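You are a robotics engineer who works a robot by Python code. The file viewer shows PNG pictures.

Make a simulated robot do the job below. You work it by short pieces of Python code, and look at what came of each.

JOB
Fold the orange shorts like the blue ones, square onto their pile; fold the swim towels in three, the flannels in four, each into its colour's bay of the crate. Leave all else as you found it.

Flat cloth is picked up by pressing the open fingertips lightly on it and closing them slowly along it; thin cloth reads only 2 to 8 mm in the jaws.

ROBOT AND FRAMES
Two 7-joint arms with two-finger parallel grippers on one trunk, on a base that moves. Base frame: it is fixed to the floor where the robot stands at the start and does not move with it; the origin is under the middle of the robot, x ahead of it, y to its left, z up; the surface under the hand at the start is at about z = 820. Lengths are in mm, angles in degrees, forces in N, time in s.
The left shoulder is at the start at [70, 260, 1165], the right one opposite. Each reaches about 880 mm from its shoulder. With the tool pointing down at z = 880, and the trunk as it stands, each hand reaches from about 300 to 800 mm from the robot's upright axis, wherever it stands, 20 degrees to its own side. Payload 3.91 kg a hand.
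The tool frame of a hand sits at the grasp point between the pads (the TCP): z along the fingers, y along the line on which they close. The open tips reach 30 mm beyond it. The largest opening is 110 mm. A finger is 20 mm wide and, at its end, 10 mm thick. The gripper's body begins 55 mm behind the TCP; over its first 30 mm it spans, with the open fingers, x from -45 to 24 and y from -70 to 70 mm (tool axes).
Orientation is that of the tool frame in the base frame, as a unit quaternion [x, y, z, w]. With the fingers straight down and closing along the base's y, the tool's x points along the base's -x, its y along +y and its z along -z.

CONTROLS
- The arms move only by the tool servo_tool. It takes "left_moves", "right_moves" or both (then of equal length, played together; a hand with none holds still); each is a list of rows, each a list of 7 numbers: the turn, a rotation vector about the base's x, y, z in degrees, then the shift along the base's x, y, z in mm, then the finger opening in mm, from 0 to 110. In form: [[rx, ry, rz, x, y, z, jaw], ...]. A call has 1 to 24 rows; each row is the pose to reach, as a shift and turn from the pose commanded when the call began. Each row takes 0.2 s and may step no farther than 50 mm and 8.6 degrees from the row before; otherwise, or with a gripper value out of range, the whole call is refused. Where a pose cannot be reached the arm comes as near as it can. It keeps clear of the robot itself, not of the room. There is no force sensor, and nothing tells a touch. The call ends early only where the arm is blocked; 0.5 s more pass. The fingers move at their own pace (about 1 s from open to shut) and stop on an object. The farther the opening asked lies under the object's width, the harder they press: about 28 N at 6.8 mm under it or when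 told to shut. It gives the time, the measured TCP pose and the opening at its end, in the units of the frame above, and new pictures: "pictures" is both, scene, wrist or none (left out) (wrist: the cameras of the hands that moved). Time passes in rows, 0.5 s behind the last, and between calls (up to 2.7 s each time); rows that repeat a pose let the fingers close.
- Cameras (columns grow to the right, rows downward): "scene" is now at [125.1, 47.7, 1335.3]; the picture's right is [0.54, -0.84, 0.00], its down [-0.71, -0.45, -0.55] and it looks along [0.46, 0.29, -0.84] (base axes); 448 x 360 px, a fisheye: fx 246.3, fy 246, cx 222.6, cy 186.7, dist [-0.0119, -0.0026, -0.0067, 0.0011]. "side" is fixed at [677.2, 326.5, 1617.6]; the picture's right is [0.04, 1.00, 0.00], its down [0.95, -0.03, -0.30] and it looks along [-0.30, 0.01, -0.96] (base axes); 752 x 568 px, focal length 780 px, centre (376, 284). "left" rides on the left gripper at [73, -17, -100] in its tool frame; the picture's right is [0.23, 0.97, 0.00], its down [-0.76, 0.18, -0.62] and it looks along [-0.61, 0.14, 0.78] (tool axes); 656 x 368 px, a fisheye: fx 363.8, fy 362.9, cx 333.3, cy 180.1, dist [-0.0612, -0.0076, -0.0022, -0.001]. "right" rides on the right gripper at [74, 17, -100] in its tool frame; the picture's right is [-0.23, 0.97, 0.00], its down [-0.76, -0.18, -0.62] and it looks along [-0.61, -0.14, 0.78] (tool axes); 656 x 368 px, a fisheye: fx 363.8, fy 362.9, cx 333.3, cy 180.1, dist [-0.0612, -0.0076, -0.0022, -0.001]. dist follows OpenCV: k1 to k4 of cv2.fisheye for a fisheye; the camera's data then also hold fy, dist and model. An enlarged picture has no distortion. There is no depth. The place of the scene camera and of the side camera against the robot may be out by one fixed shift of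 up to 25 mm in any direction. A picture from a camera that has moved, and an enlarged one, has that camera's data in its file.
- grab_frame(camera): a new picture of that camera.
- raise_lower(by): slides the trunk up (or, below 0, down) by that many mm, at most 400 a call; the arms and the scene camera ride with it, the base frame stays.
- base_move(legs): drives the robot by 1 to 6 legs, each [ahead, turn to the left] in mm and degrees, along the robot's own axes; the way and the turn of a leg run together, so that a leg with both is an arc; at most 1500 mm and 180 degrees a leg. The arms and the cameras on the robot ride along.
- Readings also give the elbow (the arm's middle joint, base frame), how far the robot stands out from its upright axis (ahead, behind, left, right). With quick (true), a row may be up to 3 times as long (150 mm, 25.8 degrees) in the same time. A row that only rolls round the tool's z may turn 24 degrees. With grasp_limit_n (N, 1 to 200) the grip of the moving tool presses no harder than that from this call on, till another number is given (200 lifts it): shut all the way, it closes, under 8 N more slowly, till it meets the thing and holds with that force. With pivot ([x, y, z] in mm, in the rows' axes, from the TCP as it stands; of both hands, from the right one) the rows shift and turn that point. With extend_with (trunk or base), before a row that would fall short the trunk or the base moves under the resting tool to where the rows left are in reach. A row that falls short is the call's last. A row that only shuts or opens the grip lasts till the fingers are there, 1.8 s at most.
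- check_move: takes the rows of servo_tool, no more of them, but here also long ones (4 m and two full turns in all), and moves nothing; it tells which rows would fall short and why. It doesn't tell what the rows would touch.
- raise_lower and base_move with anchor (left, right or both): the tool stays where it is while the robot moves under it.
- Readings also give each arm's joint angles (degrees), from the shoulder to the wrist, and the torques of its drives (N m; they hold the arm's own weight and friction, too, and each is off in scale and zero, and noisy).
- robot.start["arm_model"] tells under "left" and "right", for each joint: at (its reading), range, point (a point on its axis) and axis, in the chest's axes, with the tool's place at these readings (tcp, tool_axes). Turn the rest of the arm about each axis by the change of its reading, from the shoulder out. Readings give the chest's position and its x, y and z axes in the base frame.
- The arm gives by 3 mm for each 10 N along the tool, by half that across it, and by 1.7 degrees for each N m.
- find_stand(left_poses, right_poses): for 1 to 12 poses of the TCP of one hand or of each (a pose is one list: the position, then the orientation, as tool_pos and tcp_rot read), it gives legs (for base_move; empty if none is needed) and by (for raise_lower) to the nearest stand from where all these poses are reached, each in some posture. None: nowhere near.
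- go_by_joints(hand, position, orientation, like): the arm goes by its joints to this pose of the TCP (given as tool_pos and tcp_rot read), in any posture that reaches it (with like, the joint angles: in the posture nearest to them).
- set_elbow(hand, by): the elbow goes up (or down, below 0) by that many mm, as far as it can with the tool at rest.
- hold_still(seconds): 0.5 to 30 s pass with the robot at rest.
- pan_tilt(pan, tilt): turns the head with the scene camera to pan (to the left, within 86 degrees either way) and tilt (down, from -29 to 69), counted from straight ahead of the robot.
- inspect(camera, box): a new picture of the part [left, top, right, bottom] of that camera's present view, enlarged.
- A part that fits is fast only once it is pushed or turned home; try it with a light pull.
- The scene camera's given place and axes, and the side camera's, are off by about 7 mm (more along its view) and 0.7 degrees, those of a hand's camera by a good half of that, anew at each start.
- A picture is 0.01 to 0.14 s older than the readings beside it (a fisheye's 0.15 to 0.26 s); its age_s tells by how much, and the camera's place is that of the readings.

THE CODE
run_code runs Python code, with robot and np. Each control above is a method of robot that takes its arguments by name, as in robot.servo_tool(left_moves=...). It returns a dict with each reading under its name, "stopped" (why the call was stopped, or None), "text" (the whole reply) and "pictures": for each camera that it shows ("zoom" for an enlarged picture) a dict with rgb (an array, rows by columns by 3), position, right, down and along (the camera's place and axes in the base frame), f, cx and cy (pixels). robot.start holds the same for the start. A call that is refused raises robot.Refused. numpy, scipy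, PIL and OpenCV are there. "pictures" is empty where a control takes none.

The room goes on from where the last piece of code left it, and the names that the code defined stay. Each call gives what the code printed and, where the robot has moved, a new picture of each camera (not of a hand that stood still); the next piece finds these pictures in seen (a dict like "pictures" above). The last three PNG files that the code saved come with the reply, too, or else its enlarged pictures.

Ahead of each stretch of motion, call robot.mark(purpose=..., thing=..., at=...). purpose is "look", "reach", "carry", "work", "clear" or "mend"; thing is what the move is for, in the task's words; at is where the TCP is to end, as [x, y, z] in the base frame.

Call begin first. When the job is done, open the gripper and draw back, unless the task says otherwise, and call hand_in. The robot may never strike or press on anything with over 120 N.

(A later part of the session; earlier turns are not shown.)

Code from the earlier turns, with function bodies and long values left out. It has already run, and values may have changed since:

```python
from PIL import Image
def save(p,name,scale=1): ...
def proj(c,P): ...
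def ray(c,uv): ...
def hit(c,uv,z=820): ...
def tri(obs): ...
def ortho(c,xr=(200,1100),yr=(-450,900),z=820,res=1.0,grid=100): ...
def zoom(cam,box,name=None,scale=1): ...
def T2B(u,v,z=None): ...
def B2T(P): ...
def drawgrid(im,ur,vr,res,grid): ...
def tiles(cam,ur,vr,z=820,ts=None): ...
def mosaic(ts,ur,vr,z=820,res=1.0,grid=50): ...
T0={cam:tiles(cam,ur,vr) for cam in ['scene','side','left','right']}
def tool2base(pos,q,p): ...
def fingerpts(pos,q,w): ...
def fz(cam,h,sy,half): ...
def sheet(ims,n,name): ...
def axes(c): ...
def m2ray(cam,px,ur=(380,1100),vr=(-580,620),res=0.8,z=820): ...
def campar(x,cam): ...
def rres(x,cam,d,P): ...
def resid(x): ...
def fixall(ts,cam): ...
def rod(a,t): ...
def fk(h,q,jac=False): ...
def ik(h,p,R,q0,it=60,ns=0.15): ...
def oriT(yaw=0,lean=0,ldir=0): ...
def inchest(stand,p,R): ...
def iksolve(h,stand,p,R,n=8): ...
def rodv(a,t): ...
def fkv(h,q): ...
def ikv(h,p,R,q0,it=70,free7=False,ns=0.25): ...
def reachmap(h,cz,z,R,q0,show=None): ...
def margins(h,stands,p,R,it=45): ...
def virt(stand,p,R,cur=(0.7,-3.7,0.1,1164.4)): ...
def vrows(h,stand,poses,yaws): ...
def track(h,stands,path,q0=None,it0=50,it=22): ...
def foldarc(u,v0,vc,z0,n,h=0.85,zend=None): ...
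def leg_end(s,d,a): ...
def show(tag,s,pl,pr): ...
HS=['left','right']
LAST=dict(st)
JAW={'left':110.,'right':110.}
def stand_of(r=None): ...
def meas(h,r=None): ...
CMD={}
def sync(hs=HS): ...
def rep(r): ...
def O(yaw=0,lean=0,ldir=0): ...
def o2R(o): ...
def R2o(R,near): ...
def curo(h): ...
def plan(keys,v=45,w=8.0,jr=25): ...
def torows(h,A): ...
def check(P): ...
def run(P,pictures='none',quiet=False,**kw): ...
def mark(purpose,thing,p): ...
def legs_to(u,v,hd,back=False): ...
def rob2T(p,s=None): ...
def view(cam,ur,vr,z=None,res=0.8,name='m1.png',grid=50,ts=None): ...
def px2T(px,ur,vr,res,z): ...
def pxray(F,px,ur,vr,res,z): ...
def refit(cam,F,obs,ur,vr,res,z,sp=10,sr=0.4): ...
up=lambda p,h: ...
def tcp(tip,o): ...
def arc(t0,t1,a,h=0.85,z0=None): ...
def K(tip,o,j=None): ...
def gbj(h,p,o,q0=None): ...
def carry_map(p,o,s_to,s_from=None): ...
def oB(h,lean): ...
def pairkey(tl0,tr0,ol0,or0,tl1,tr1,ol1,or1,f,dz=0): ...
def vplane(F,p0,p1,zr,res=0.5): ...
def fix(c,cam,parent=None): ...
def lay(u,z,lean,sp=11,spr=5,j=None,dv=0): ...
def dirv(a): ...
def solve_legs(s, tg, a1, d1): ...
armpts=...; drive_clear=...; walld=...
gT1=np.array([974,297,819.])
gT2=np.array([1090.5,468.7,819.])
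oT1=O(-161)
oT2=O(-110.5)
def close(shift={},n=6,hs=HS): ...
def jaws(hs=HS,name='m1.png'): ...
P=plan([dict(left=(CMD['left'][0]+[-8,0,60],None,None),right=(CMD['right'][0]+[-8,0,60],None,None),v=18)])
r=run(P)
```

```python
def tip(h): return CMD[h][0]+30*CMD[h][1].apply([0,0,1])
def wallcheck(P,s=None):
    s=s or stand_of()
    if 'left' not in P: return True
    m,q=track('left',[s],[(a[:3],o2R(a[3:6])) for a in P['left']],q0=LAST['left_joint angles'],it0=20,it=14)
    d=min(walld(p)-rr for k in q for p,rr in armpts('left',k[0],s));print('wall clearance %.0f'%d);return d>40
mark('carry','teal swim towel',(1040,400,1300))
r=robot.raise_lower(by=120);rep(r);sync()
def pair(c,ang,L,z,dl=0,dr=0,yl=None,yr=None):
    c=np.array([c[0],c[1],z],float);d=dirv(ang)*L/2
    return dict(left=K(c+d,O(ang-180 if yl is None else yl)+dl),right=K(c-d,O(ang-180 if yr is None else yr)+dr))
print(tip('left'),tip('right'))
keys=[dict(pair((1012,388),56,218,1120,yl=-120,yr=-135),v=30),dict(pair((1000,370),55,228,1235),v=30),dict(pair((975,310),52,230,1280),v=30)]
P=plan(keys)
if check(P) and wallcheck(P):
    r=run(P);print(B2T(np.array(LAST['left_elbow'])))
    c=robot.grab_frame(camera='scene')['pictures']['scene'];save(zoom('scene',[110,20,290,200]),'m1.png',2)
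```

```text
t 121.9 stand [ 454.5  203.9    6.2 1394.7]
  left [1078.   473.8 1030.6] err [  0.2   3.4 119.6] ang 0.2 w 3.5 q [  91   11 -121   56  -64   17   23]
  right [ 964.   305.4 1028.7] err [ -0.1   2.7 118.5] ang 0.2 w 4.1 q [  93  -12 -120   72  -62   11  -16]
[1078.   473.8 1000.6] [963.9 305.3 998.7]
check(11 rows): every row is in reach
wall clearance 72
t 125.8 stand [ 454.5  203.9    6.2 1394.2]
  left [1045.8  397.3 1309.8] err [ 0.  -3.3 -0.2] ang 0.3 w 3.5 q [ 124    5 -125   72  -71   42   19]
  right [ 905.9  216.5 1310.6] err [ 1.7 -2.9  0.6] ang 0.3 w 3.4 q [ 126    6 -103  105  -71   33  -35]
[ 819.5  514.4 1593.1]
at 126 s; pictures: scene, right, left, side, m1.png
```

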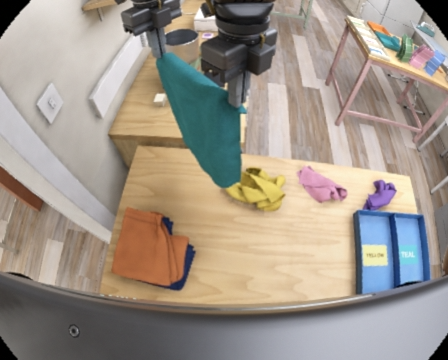

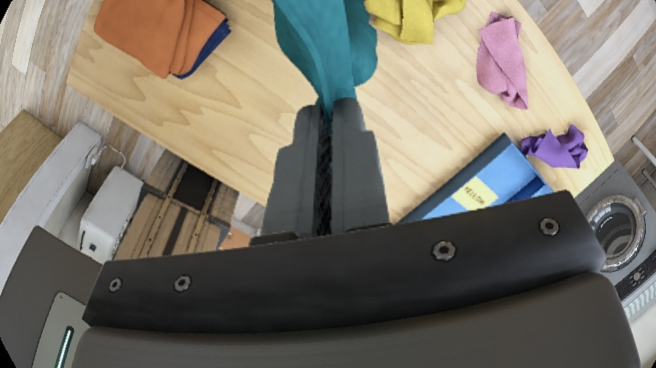

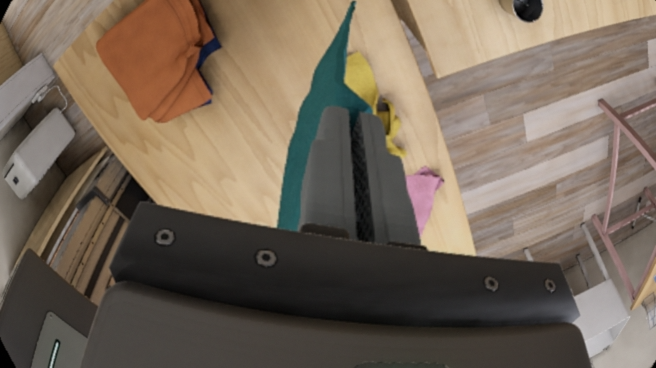

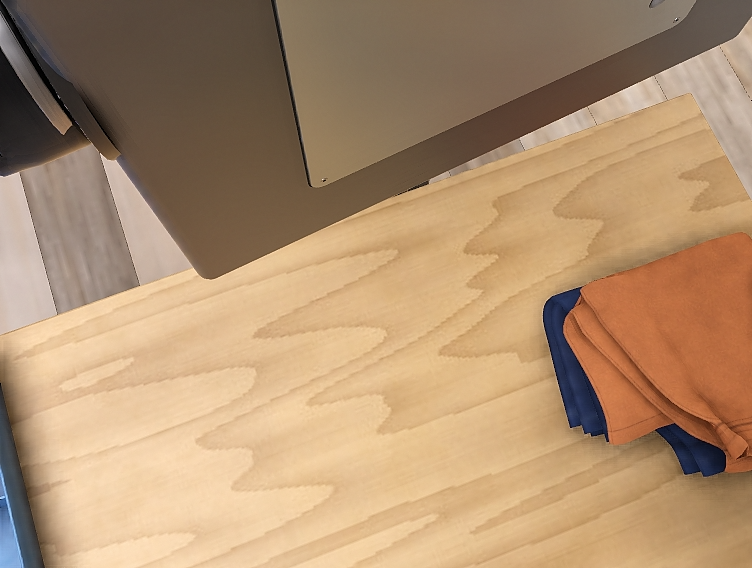

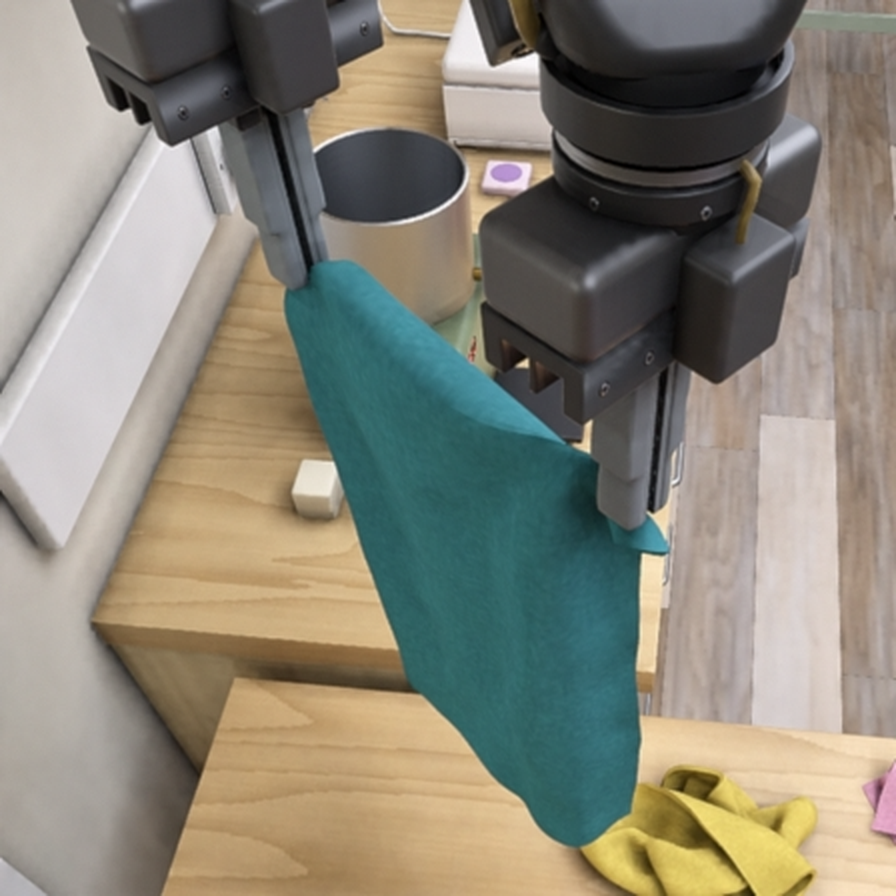

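```python
def hang(name='m1.png',box=None,zr=(830,1330),ext=60):
    tl=meas('left');tr=meas('right');tl=tl[0]+30*tl[1].apply([0,0,1]);tr=tr[0]+30*tr[1].apply([0,0,1]);d=(tr-tl)[:2];L=np.linalg.norm(d);d/=L
    c=robot.grab_frame(camera='scene')['pictures']['scene'];cf=fix(c,'scene')
    pts=np.array([T2B(*(p[:2]+e*d),z) for p,e in((tl,-ext),(tr,ext)) for z in zr]);uv=proj(cf,pts);lo=np.maximum(uv.min(0),0);hi=np.minimum(uv.max(0),[448,360])
    F=[c];n=np.ceil((hi-lo)/90).astype(int)
    for i in range(n[0]):
        for j in range(n[1]):
            a=lo+(hi-lo)*np.array([i,j])/n-8;b=lo+(hi-lo)*np.array([i+1,j+1])/n+8
            F.append(zoom('scene',[int(max(a[0],0)),int(max(a[1],0)),int(min(b[0],448)),int(min(b[1],360))]))
    a=vplane(fixall(F,'scene'),tl[:2]-ext*d,tr[:2]+ext*d,zr,0.7);print('tips',tl,tr,'apart',round(L,1))
    sheet([a]+[Image.fromarray(zoom(h,[190,0,480,240])['rgb']) for h in HS],3,name)
hang()
```

```text
tips [1045.9  397.3 1279.8] [ 905.8  216.4 1280.6] apart 228.8
at 129 s; pictures: m1.png
```

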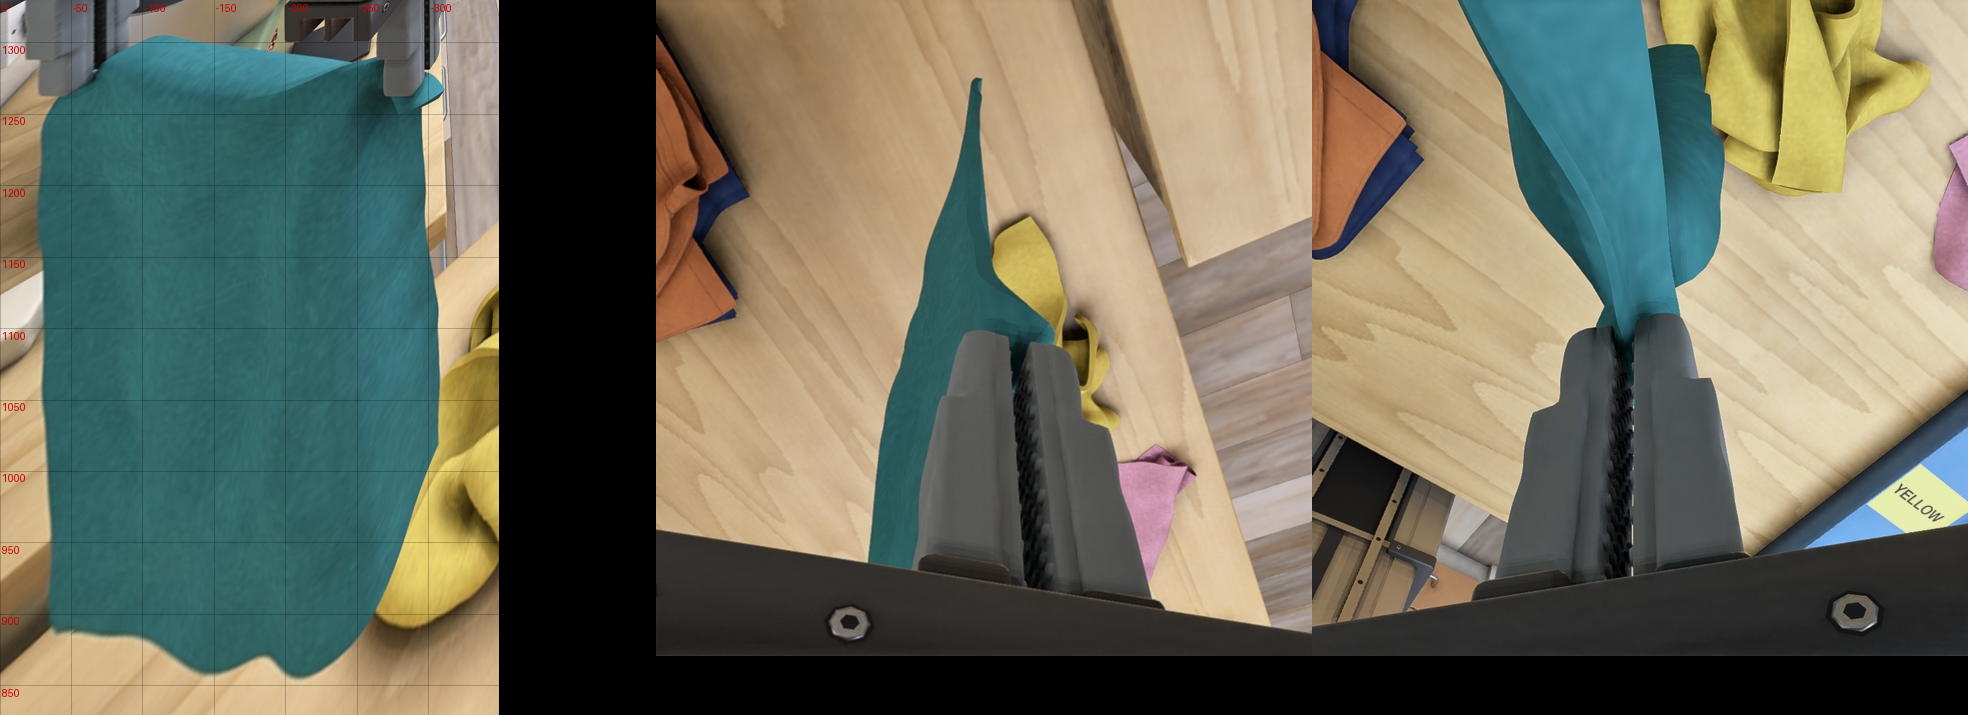

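```python
F5,a=view('scene',(-300,1700),(-1700,0),0,2.4,None,200)
b=mosaic(fixall(T0['right'],'right'),(-300,1700),(-1700,0),0,2.4,200)
sheet([a,b],2,'m1.png')
s=stand_of();s1=leg_end(s,-190,0)
best=min((solve_legs(s1,(352,-208),-90,d) for d in range(0,300,2)),key=lambda b:abs(b[1][2]+45))
legs=[[-190,0]]+np.round(best[0],1).tolist();print(legs,drive_clear(legs))
```

```text
clearance: wall 128, legs 336 (need 320), column 59; ends at [ 352. -208.  -45. 1394.]
[[-190, 0], [0.0, -96.2], [182.0, 0.0], [232.4, 44.8]] True
at 129 s; pictures: m1.png
```

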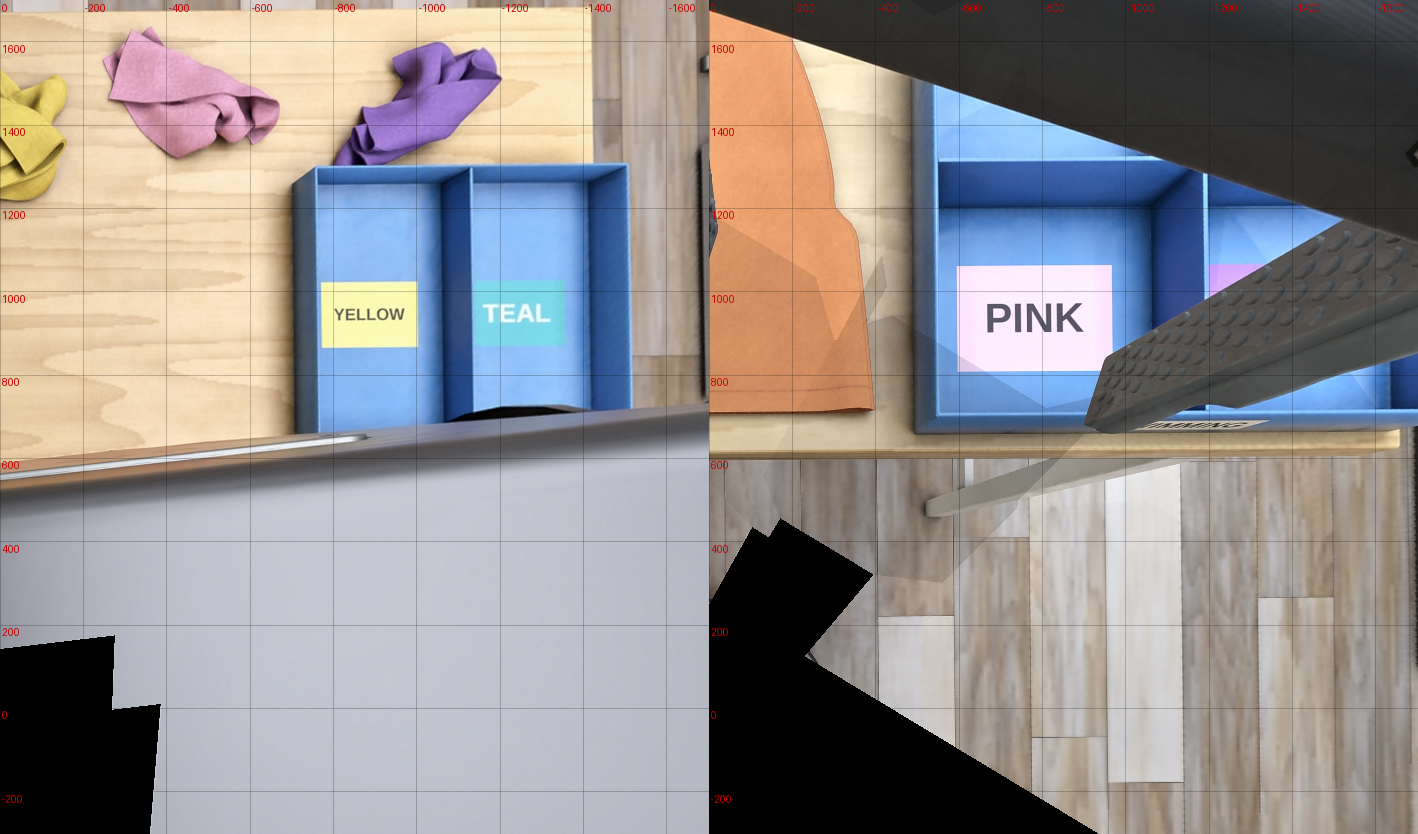

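```python
best=min((solve_legs(s1,(352,-198),-90,d) for d in range(0,300,2)),key=lambda b:abs(b[1][2]+44))
legs=[[-190,0]]+np.round(best[0],1).tolist();print(legs)
if drive_clear(legs):
    mark('carry','teal swim towel',(880,-420,1300));r=robot.base_move(legs=legs);rep(r);sync()
    hang()
```

```text
[[-190, 0], [0.0, -96.2], [178.0, 0.0], [227.0, 46.0]]
clearance: wall 128, legs 336 (need 320), column 59; ends at [ 352. -198.  -44. 1394.]
t 138.9 stand [ 348.9 -194.9  -44.2 1394.5]
  left [ 873.8 -526.1 1310.6] err [-172.  -926.8    0.6] ang 50.3 w 3.1 q [ 124    5 -125   72  -71   42   19]
  right [ 645.7 -532.  1309.9] err [-258.5 -751.4   -0.1] ang 50.3 w 2.5 q [ 126    6 -103  106  -71   32  -36]
tips [ 873.8 -526.2 1280.6] [ 645.7 -531.9 1279.9] apart 228.2
at 141 s; pictures: scene, right, left, side, m1.png
```

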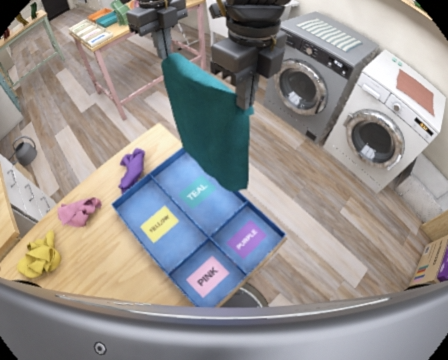

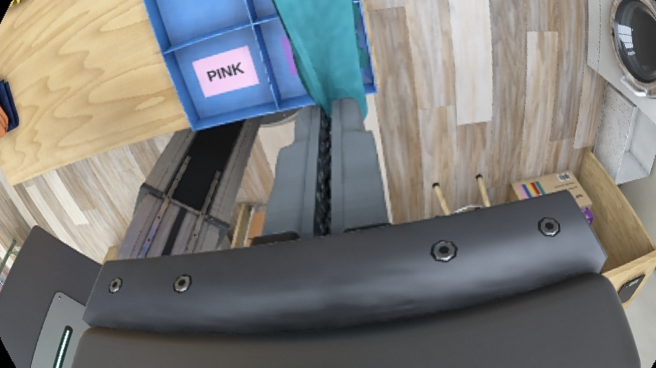

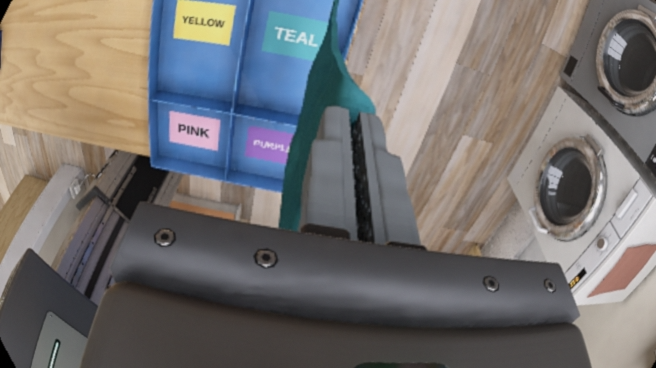

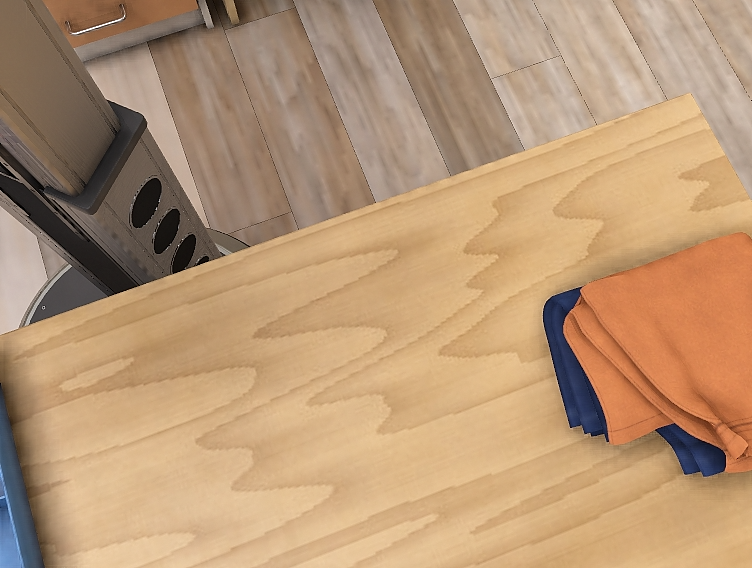

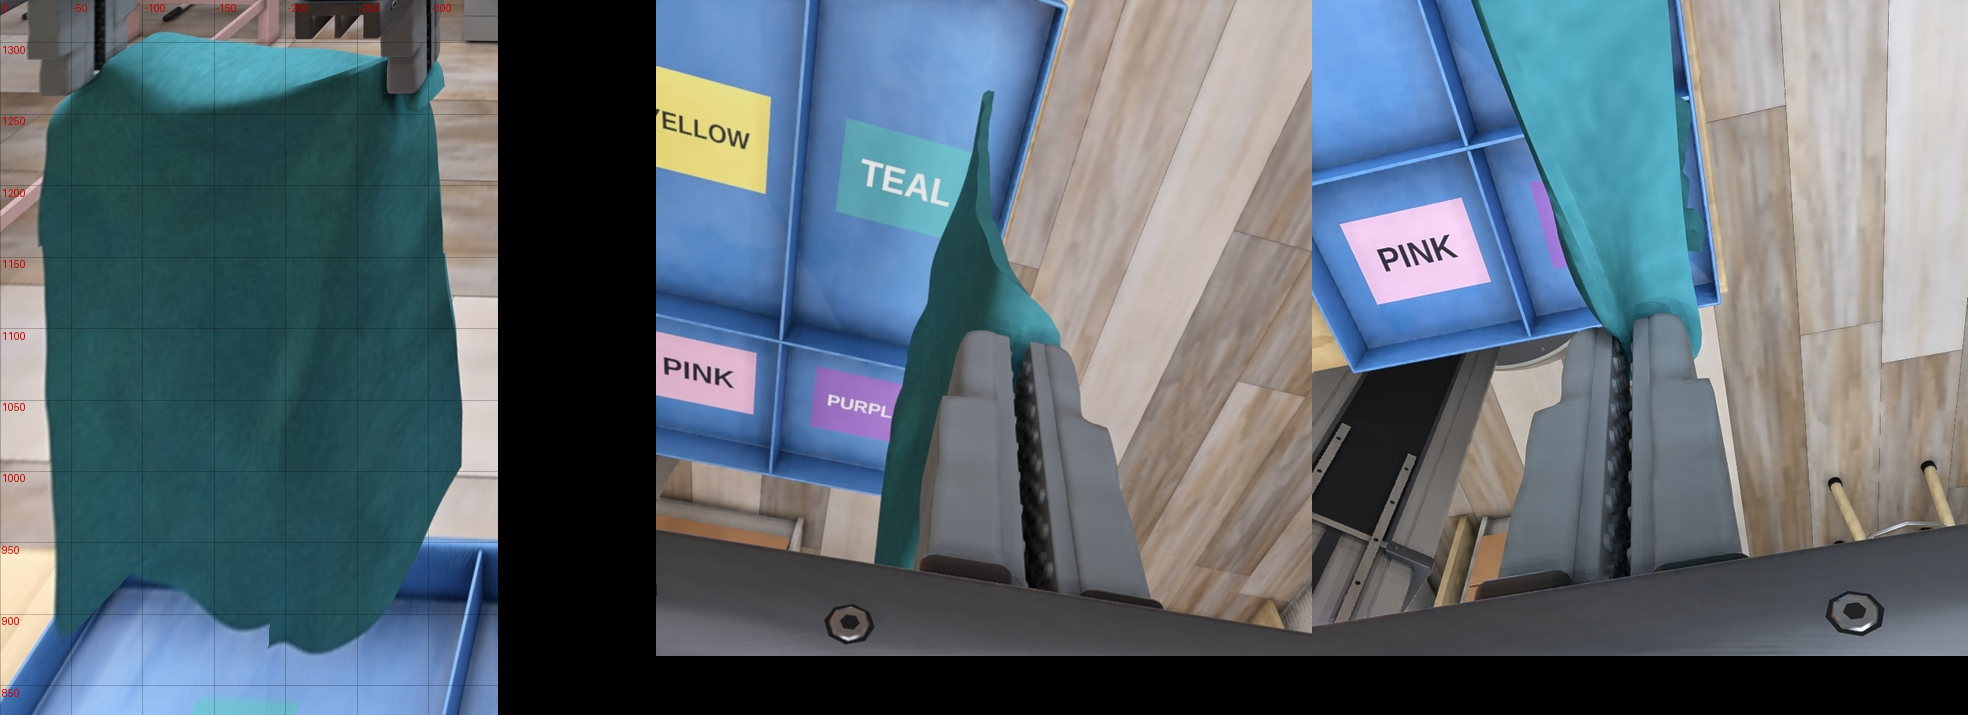

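```python
_,a=view('scene',(430,950),(-600,-200),861,0.6,None,25);_,b=view('left',(430,950),(-600,-200),861,0.6,None,25)
sheet([a,b],2,'m1.png')
save(zoom('scene',[215,80,275,140]),'m2.png',1.5)
```

```text
at 142 s; pictures: m1.png, m2.png
```

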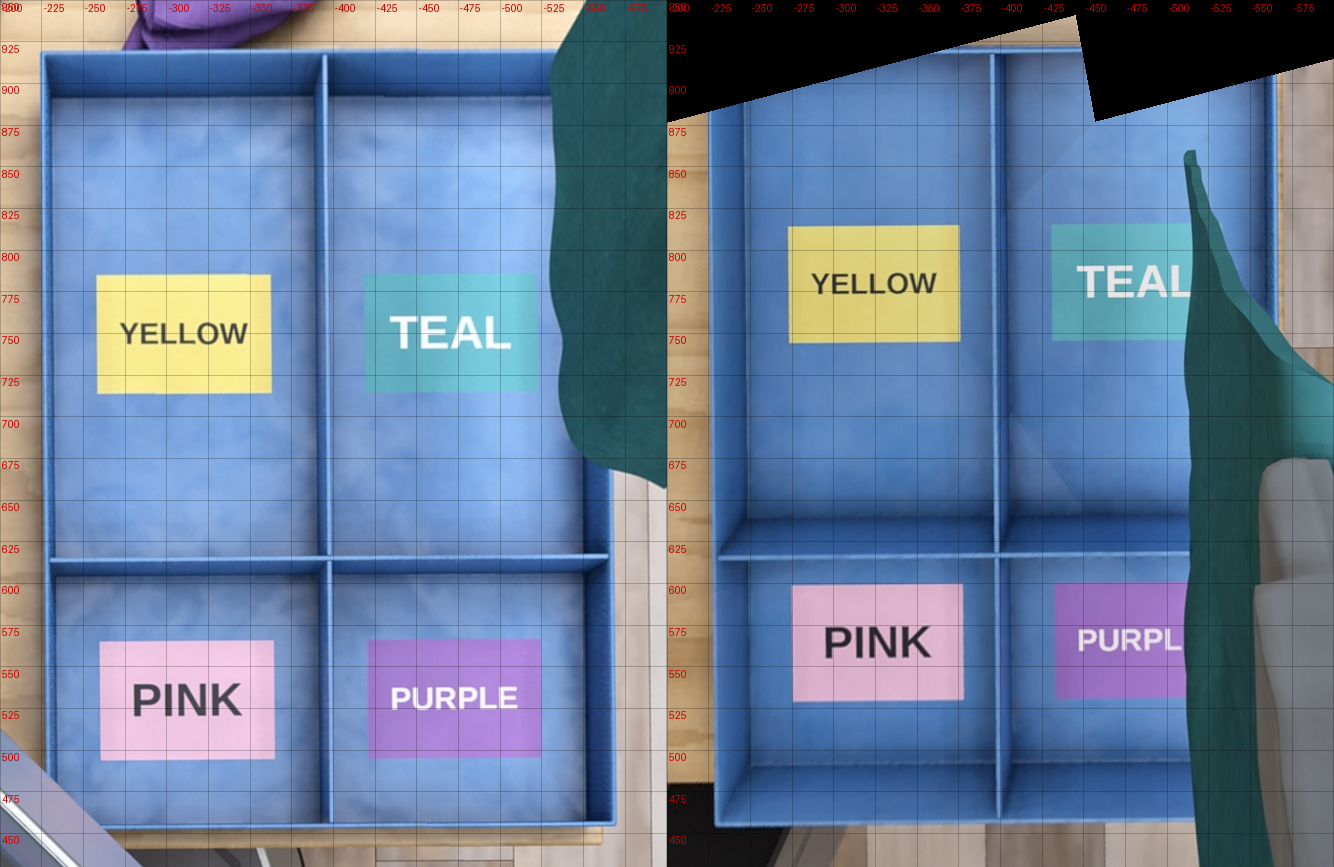

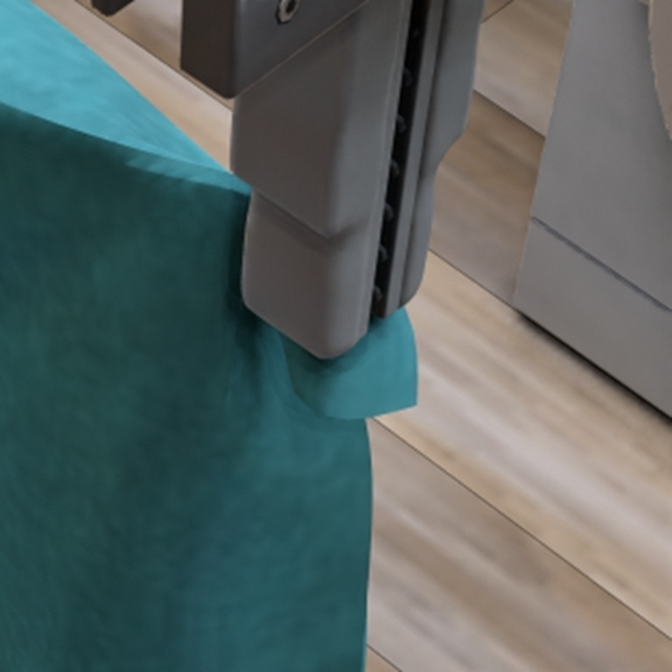

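```python
def zp(v,z,uc=770,L=227,ll=0,lr=0,fl=0,j=None,yl=-180,yr=-186):
    return dict(left=K((uc+L/2,v,z),np.array([yl,fl,ll],float),j),right=K((uc-L/2,v,z),np.array([yr,0,lr],float),j))
k1=[dict(zp(-470,1272),v=25),dict(zp(-424,1248),v=18),dict(zp(-422,1212),v=15),dict(zp(-450,1188),v=16),dict(zp(-552,1084),v=22)]
rest=[dict(zp(-420,950),v=30),dict(zp(-530,842,fl=8),v=30),dict(zp(-545,838,fl=8),v=30)]
if check(plan(k1+rest)):
    mark('work','teal swim towel',(883,-552,1114));r=run(plan(k1))
    _,a=view('scene',(590,950),(-600,-360),824,0.5,None,25)
    sheet([a]+[Image.fromarray(zoom(h,[150,0,480,240])['rgb']) for h in HS],3,'m1.png')
```

```text
check(29 rows): every row is in reach
t 147.1 stand [ 348.9 -194.9  -44.2 1395.3]
  left [ 883.6 -550.6 1112.4] err [ 0.1  1.4 -1.6] ang 0.2 w 3.2 q [ 103    3 -128   66  -60   26   20]
  right [ 656.8 -550.7 1113. ] err [ 0.3  1.3 -1. ] ang 0.2 w 2.5 q [ 106    3 -117  103  -62    9  -29]
at 148 s; pictures: scene, right, left, side, m1.png
```

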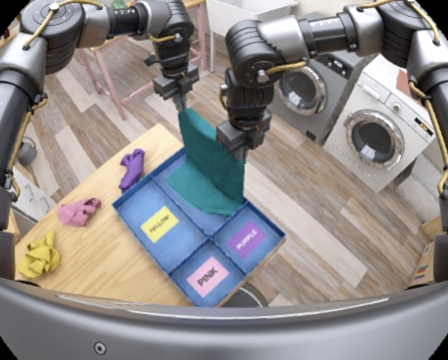

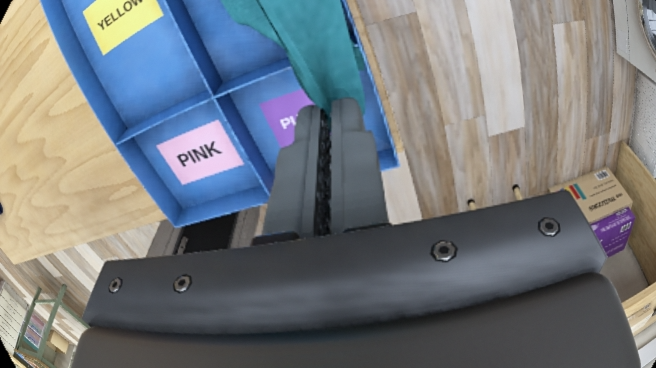

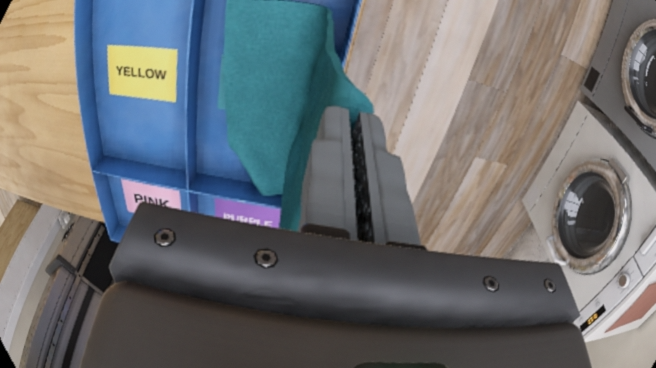

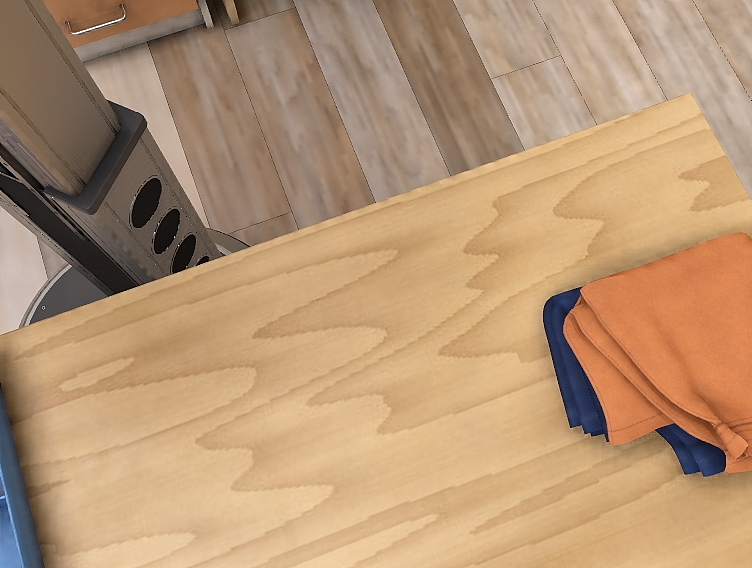

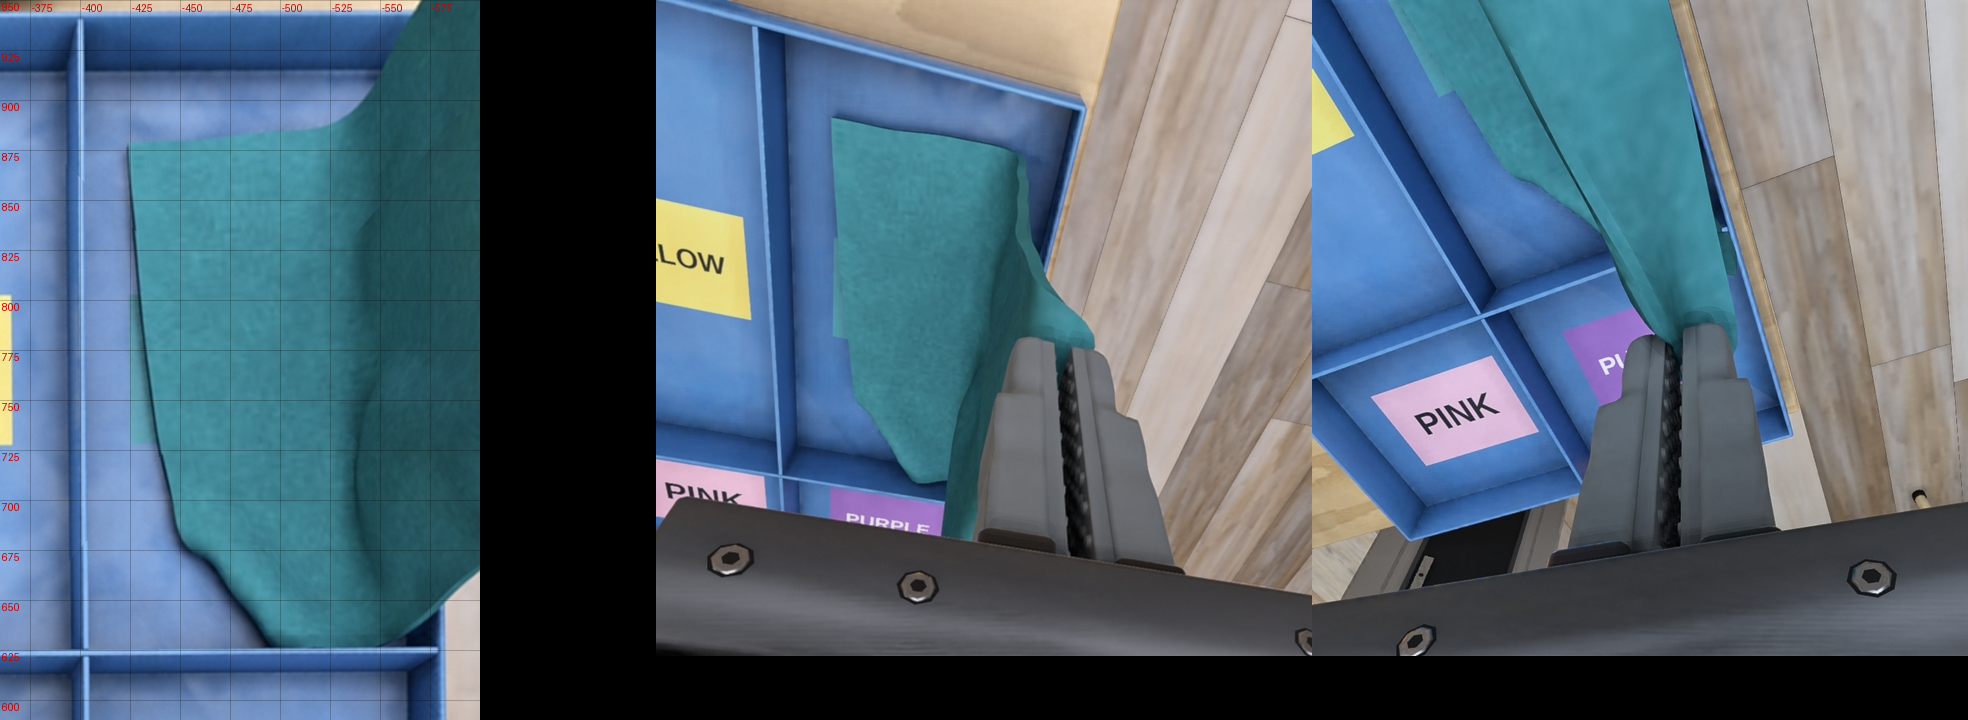

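```python
k=[dict(zp(-500,1170,uc=776,yr=-205),v=28),dict(zp(-482,1262,uc=783,yr=-232,L=229),v=22)]
P=plan(k)
if check(P):
    mark('mend','teal swim towel',P['left'][-1][:3]);r=run(P);hang()
```

```text
check(8 rows): every row is in reach
t 150.5 stand [ 348.9 -194.9  -44.2 1394.9]
  left [ 897.3 -481.4 1291.9] err [-0.2  0.6 -0.1] ang 0.1 w 3.2 q [ 124   13 -124   81  -71   36   18]
  right [ 669.8 -482.4 1291.8] err [ 1.3 -0.4 -0.2] ang 0.2 w 2.5 q [ 124   -1 -102  102  -70   31   24]
tips [ 897.3 -481.4 1261.9] [ 669.8 -482.4 1261.8] apart 227.5
at 152 s; pictures: scene, right, left, side, m1.png
```

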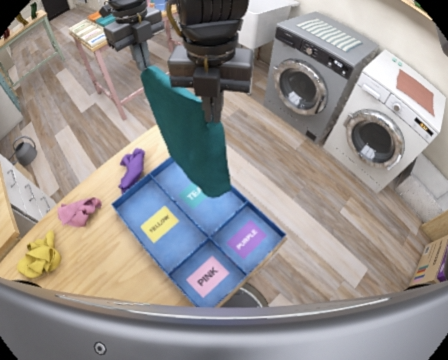

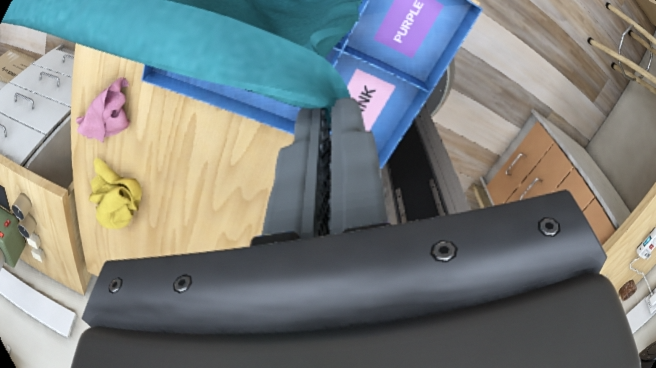

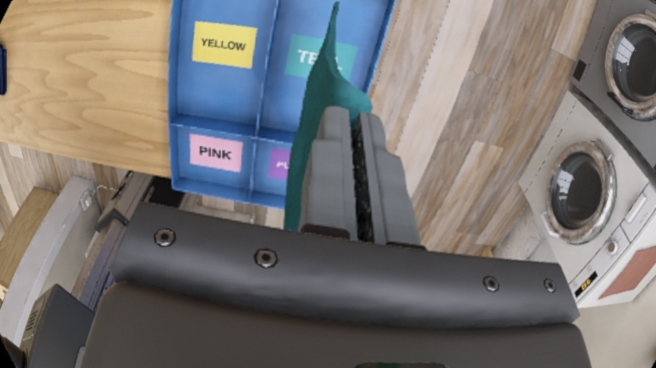

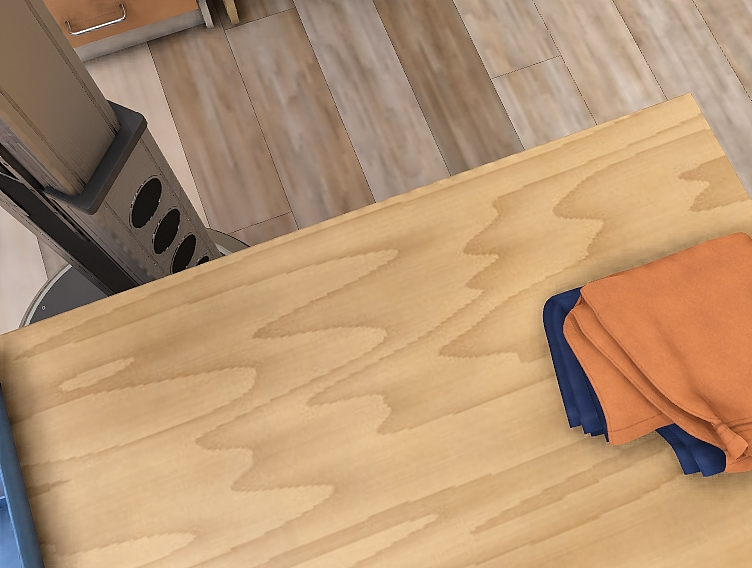

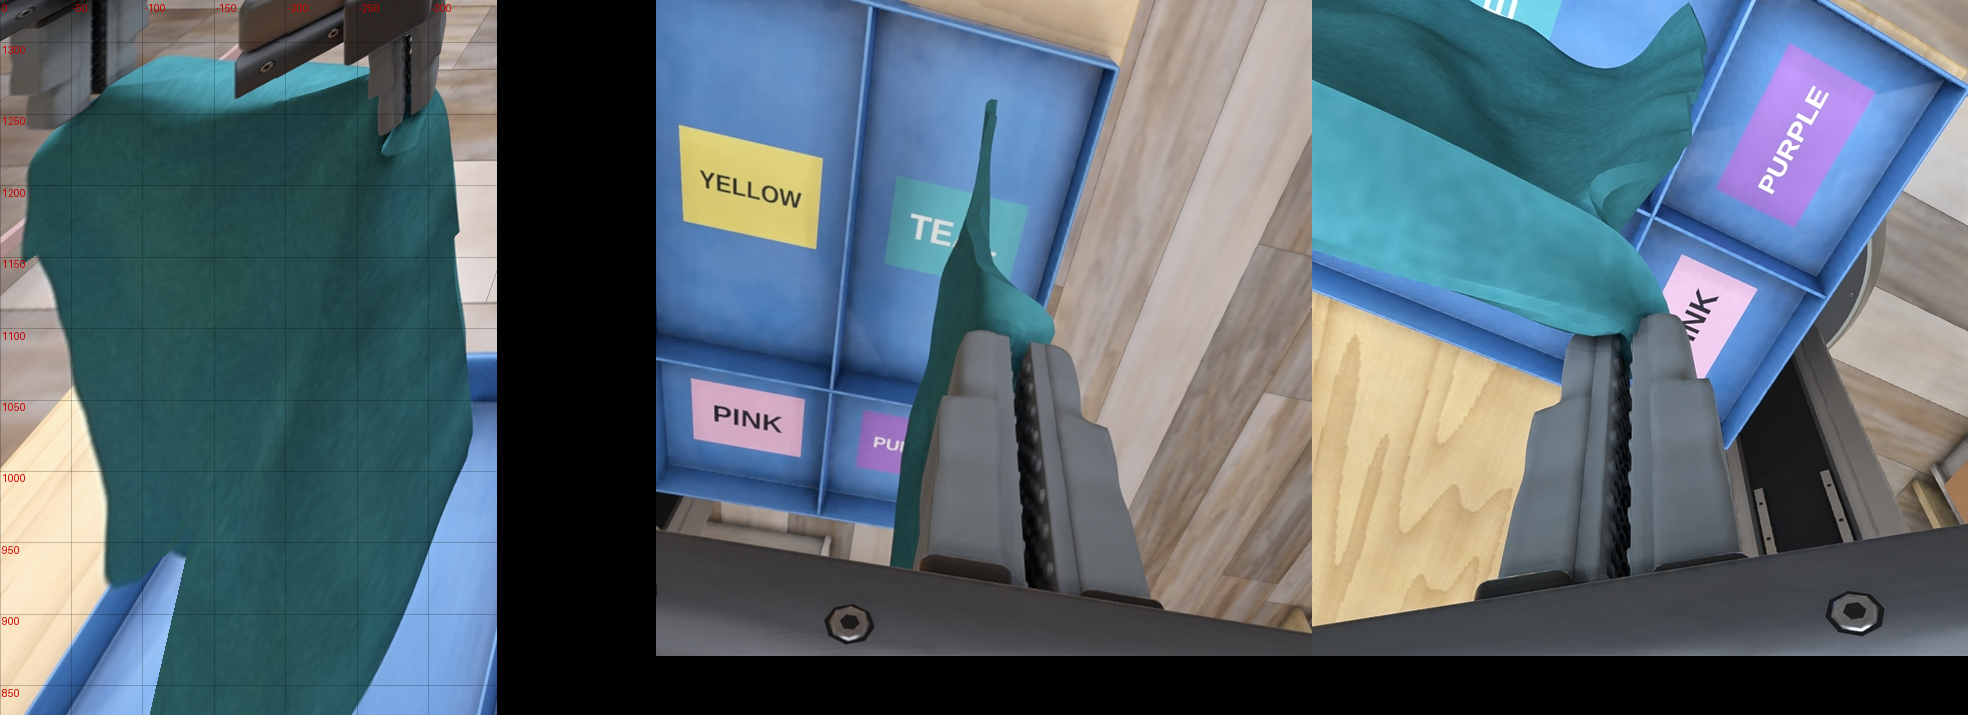

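```python
U=783
k1=[dict(zp(-500,1250,uc=U,yr=-215),v=12),dict(zp(-515,1230,uc=U,yr=-200),v=10),dict(zp(-544,1212,uc=U,yr=-186),v=10),dict(zp(-530,1188,uc=U),v=12),dict(zp(-495,1143,uc=U),v=18),dict(zp(-422,1072,uc=U),v=22)]
rest=[dict(zp(-552,948,uc=U),v=30),dict(zp(-438,845,uc=U),v=30),dict(zp(-418,842,uc=U),v=30)]
if check(plan(k1+rest)):
    mark('work','teal swim towel',(U+113,-422,1102));r=run(plan(k1))
    _,a=view('scene',(590,950),(-600,-360),824,0.5,None,25)
    _,b=view('left',(590,950),(-600,-360),824,0.5,None,25)
    sheet([a,b,Image.fromarray(zoom('right',[200,0,530,240])['rgb'])],3,'m1.png')
```

```text
check(30 rows): every row is in reach
t 160.2 stand [ 348.9 -194.9  -44.2 1394.8]
  left [ 897.9 -420.1 1101.7] err [ 1.4  1.9 -0.3] ang 0.2 w 3.2 q [ 106   23 -126   96  -59   12   26]
  right [ 669.4 -422.  1101.8] err [-0.1  0.  -0.2] ang 0.2 w 2.5 q [ 106  -14 -114  104  -59    9  -12]
at 161 s; pictures: scene, right, left, side, m1.png
```

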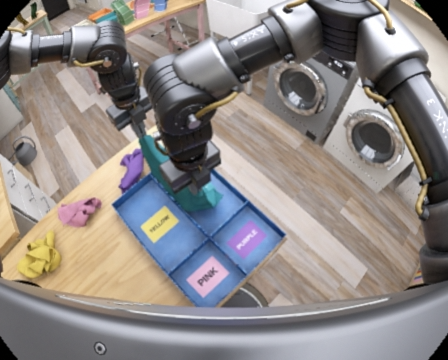

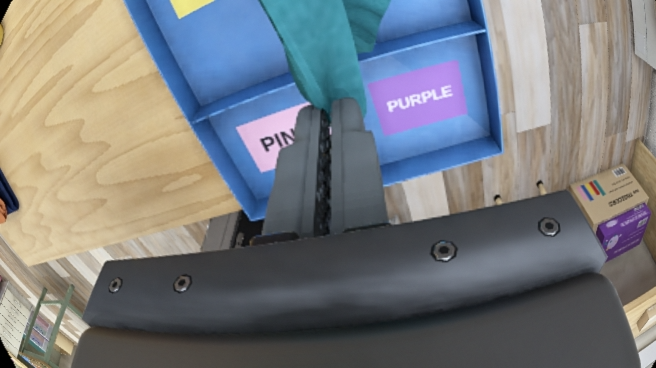

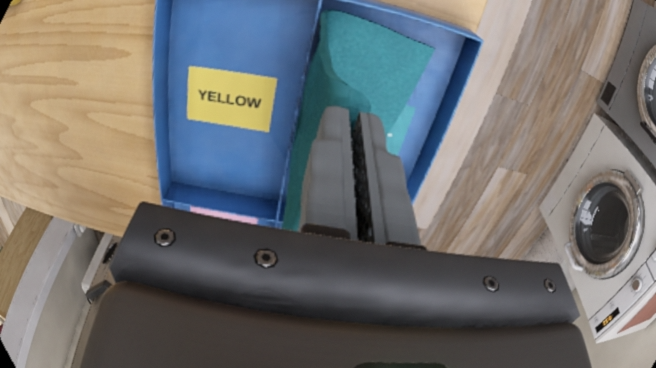

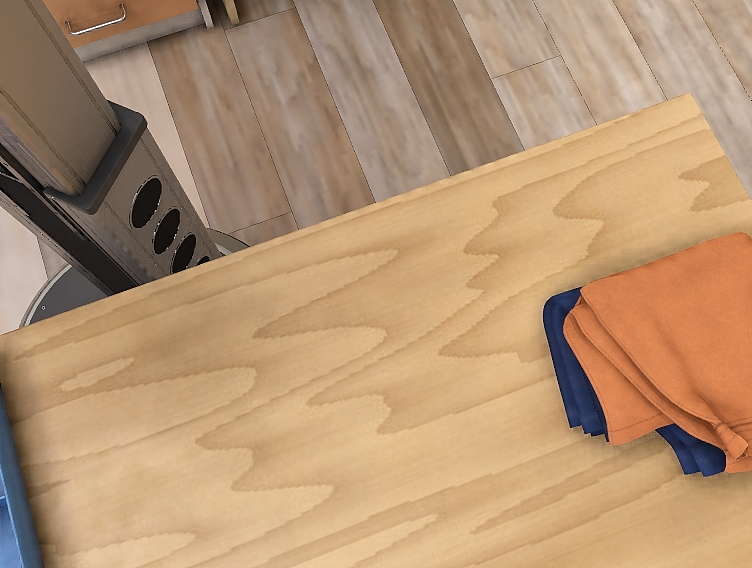

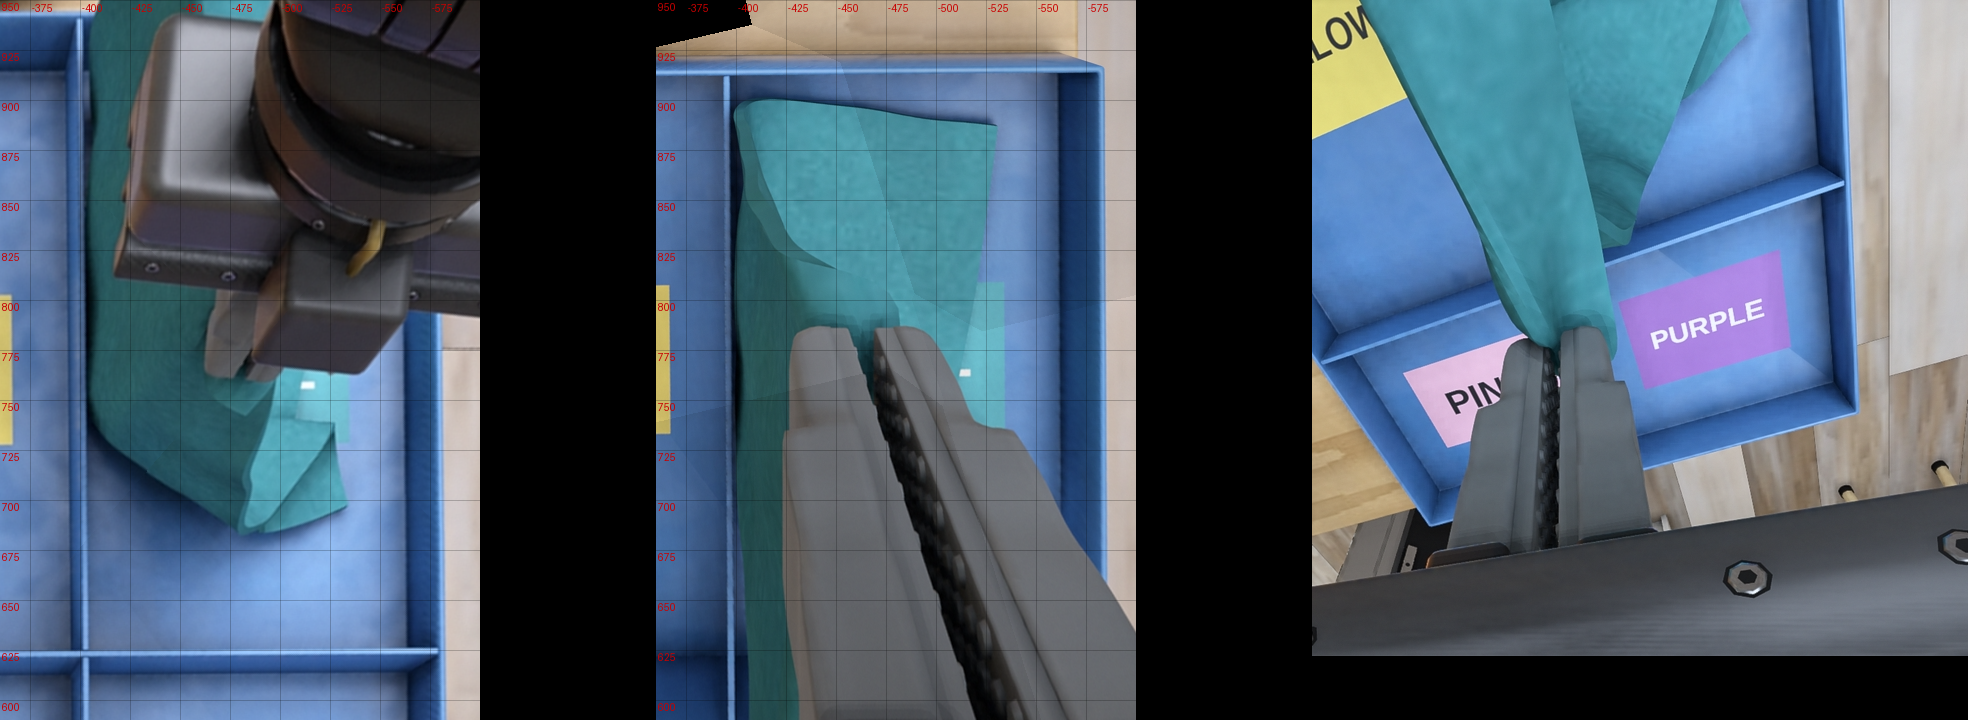

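```python
P=plan([dict(zp(-465,1180,uc=U),v=30),dict(zp(-470,1285,uc=775),v=28)])
s=stand_of()
def solve_arc(s,hd,u):
    f=lambda d:leg_end(s,d,hd-s[2])[0]-u
    from scipy.optimize import brentq
    d=brentq(f,-800,800);return [round(d,1),round(hd-s[2],1)]
legs=[solve_arc(s,0,85)]
if check(P) and drive_clear(legs):
    mark('mend','teal swim towel',(425,50,1030));run(P,quiet=True)
    r=robot.base_move(legs=legs);rep(r);sync()
```

```text
check(8 rows): every row is in reach
clearance: wall 431, legs 353 (need 320), column 74; ends at [  85.  -88.    0. 1395.]
t 166.4 stand [  84.2  -85.4    0.2 1394.9]
  left [ 658.1   98.4 1314.9] err [-230.4  568.4   -0.1] ang 44.5 w 3.2 q [ 127   15 -123   85  -72   37   20]
  right [ 497.1  -61.9 1316. ] err [-164.4  408.1    1. ] ang 44.9 w 2.5 q [ 130   -2 -103  104  -66   35  -20]
at 167 s; pictures: scene, right, left, side
```

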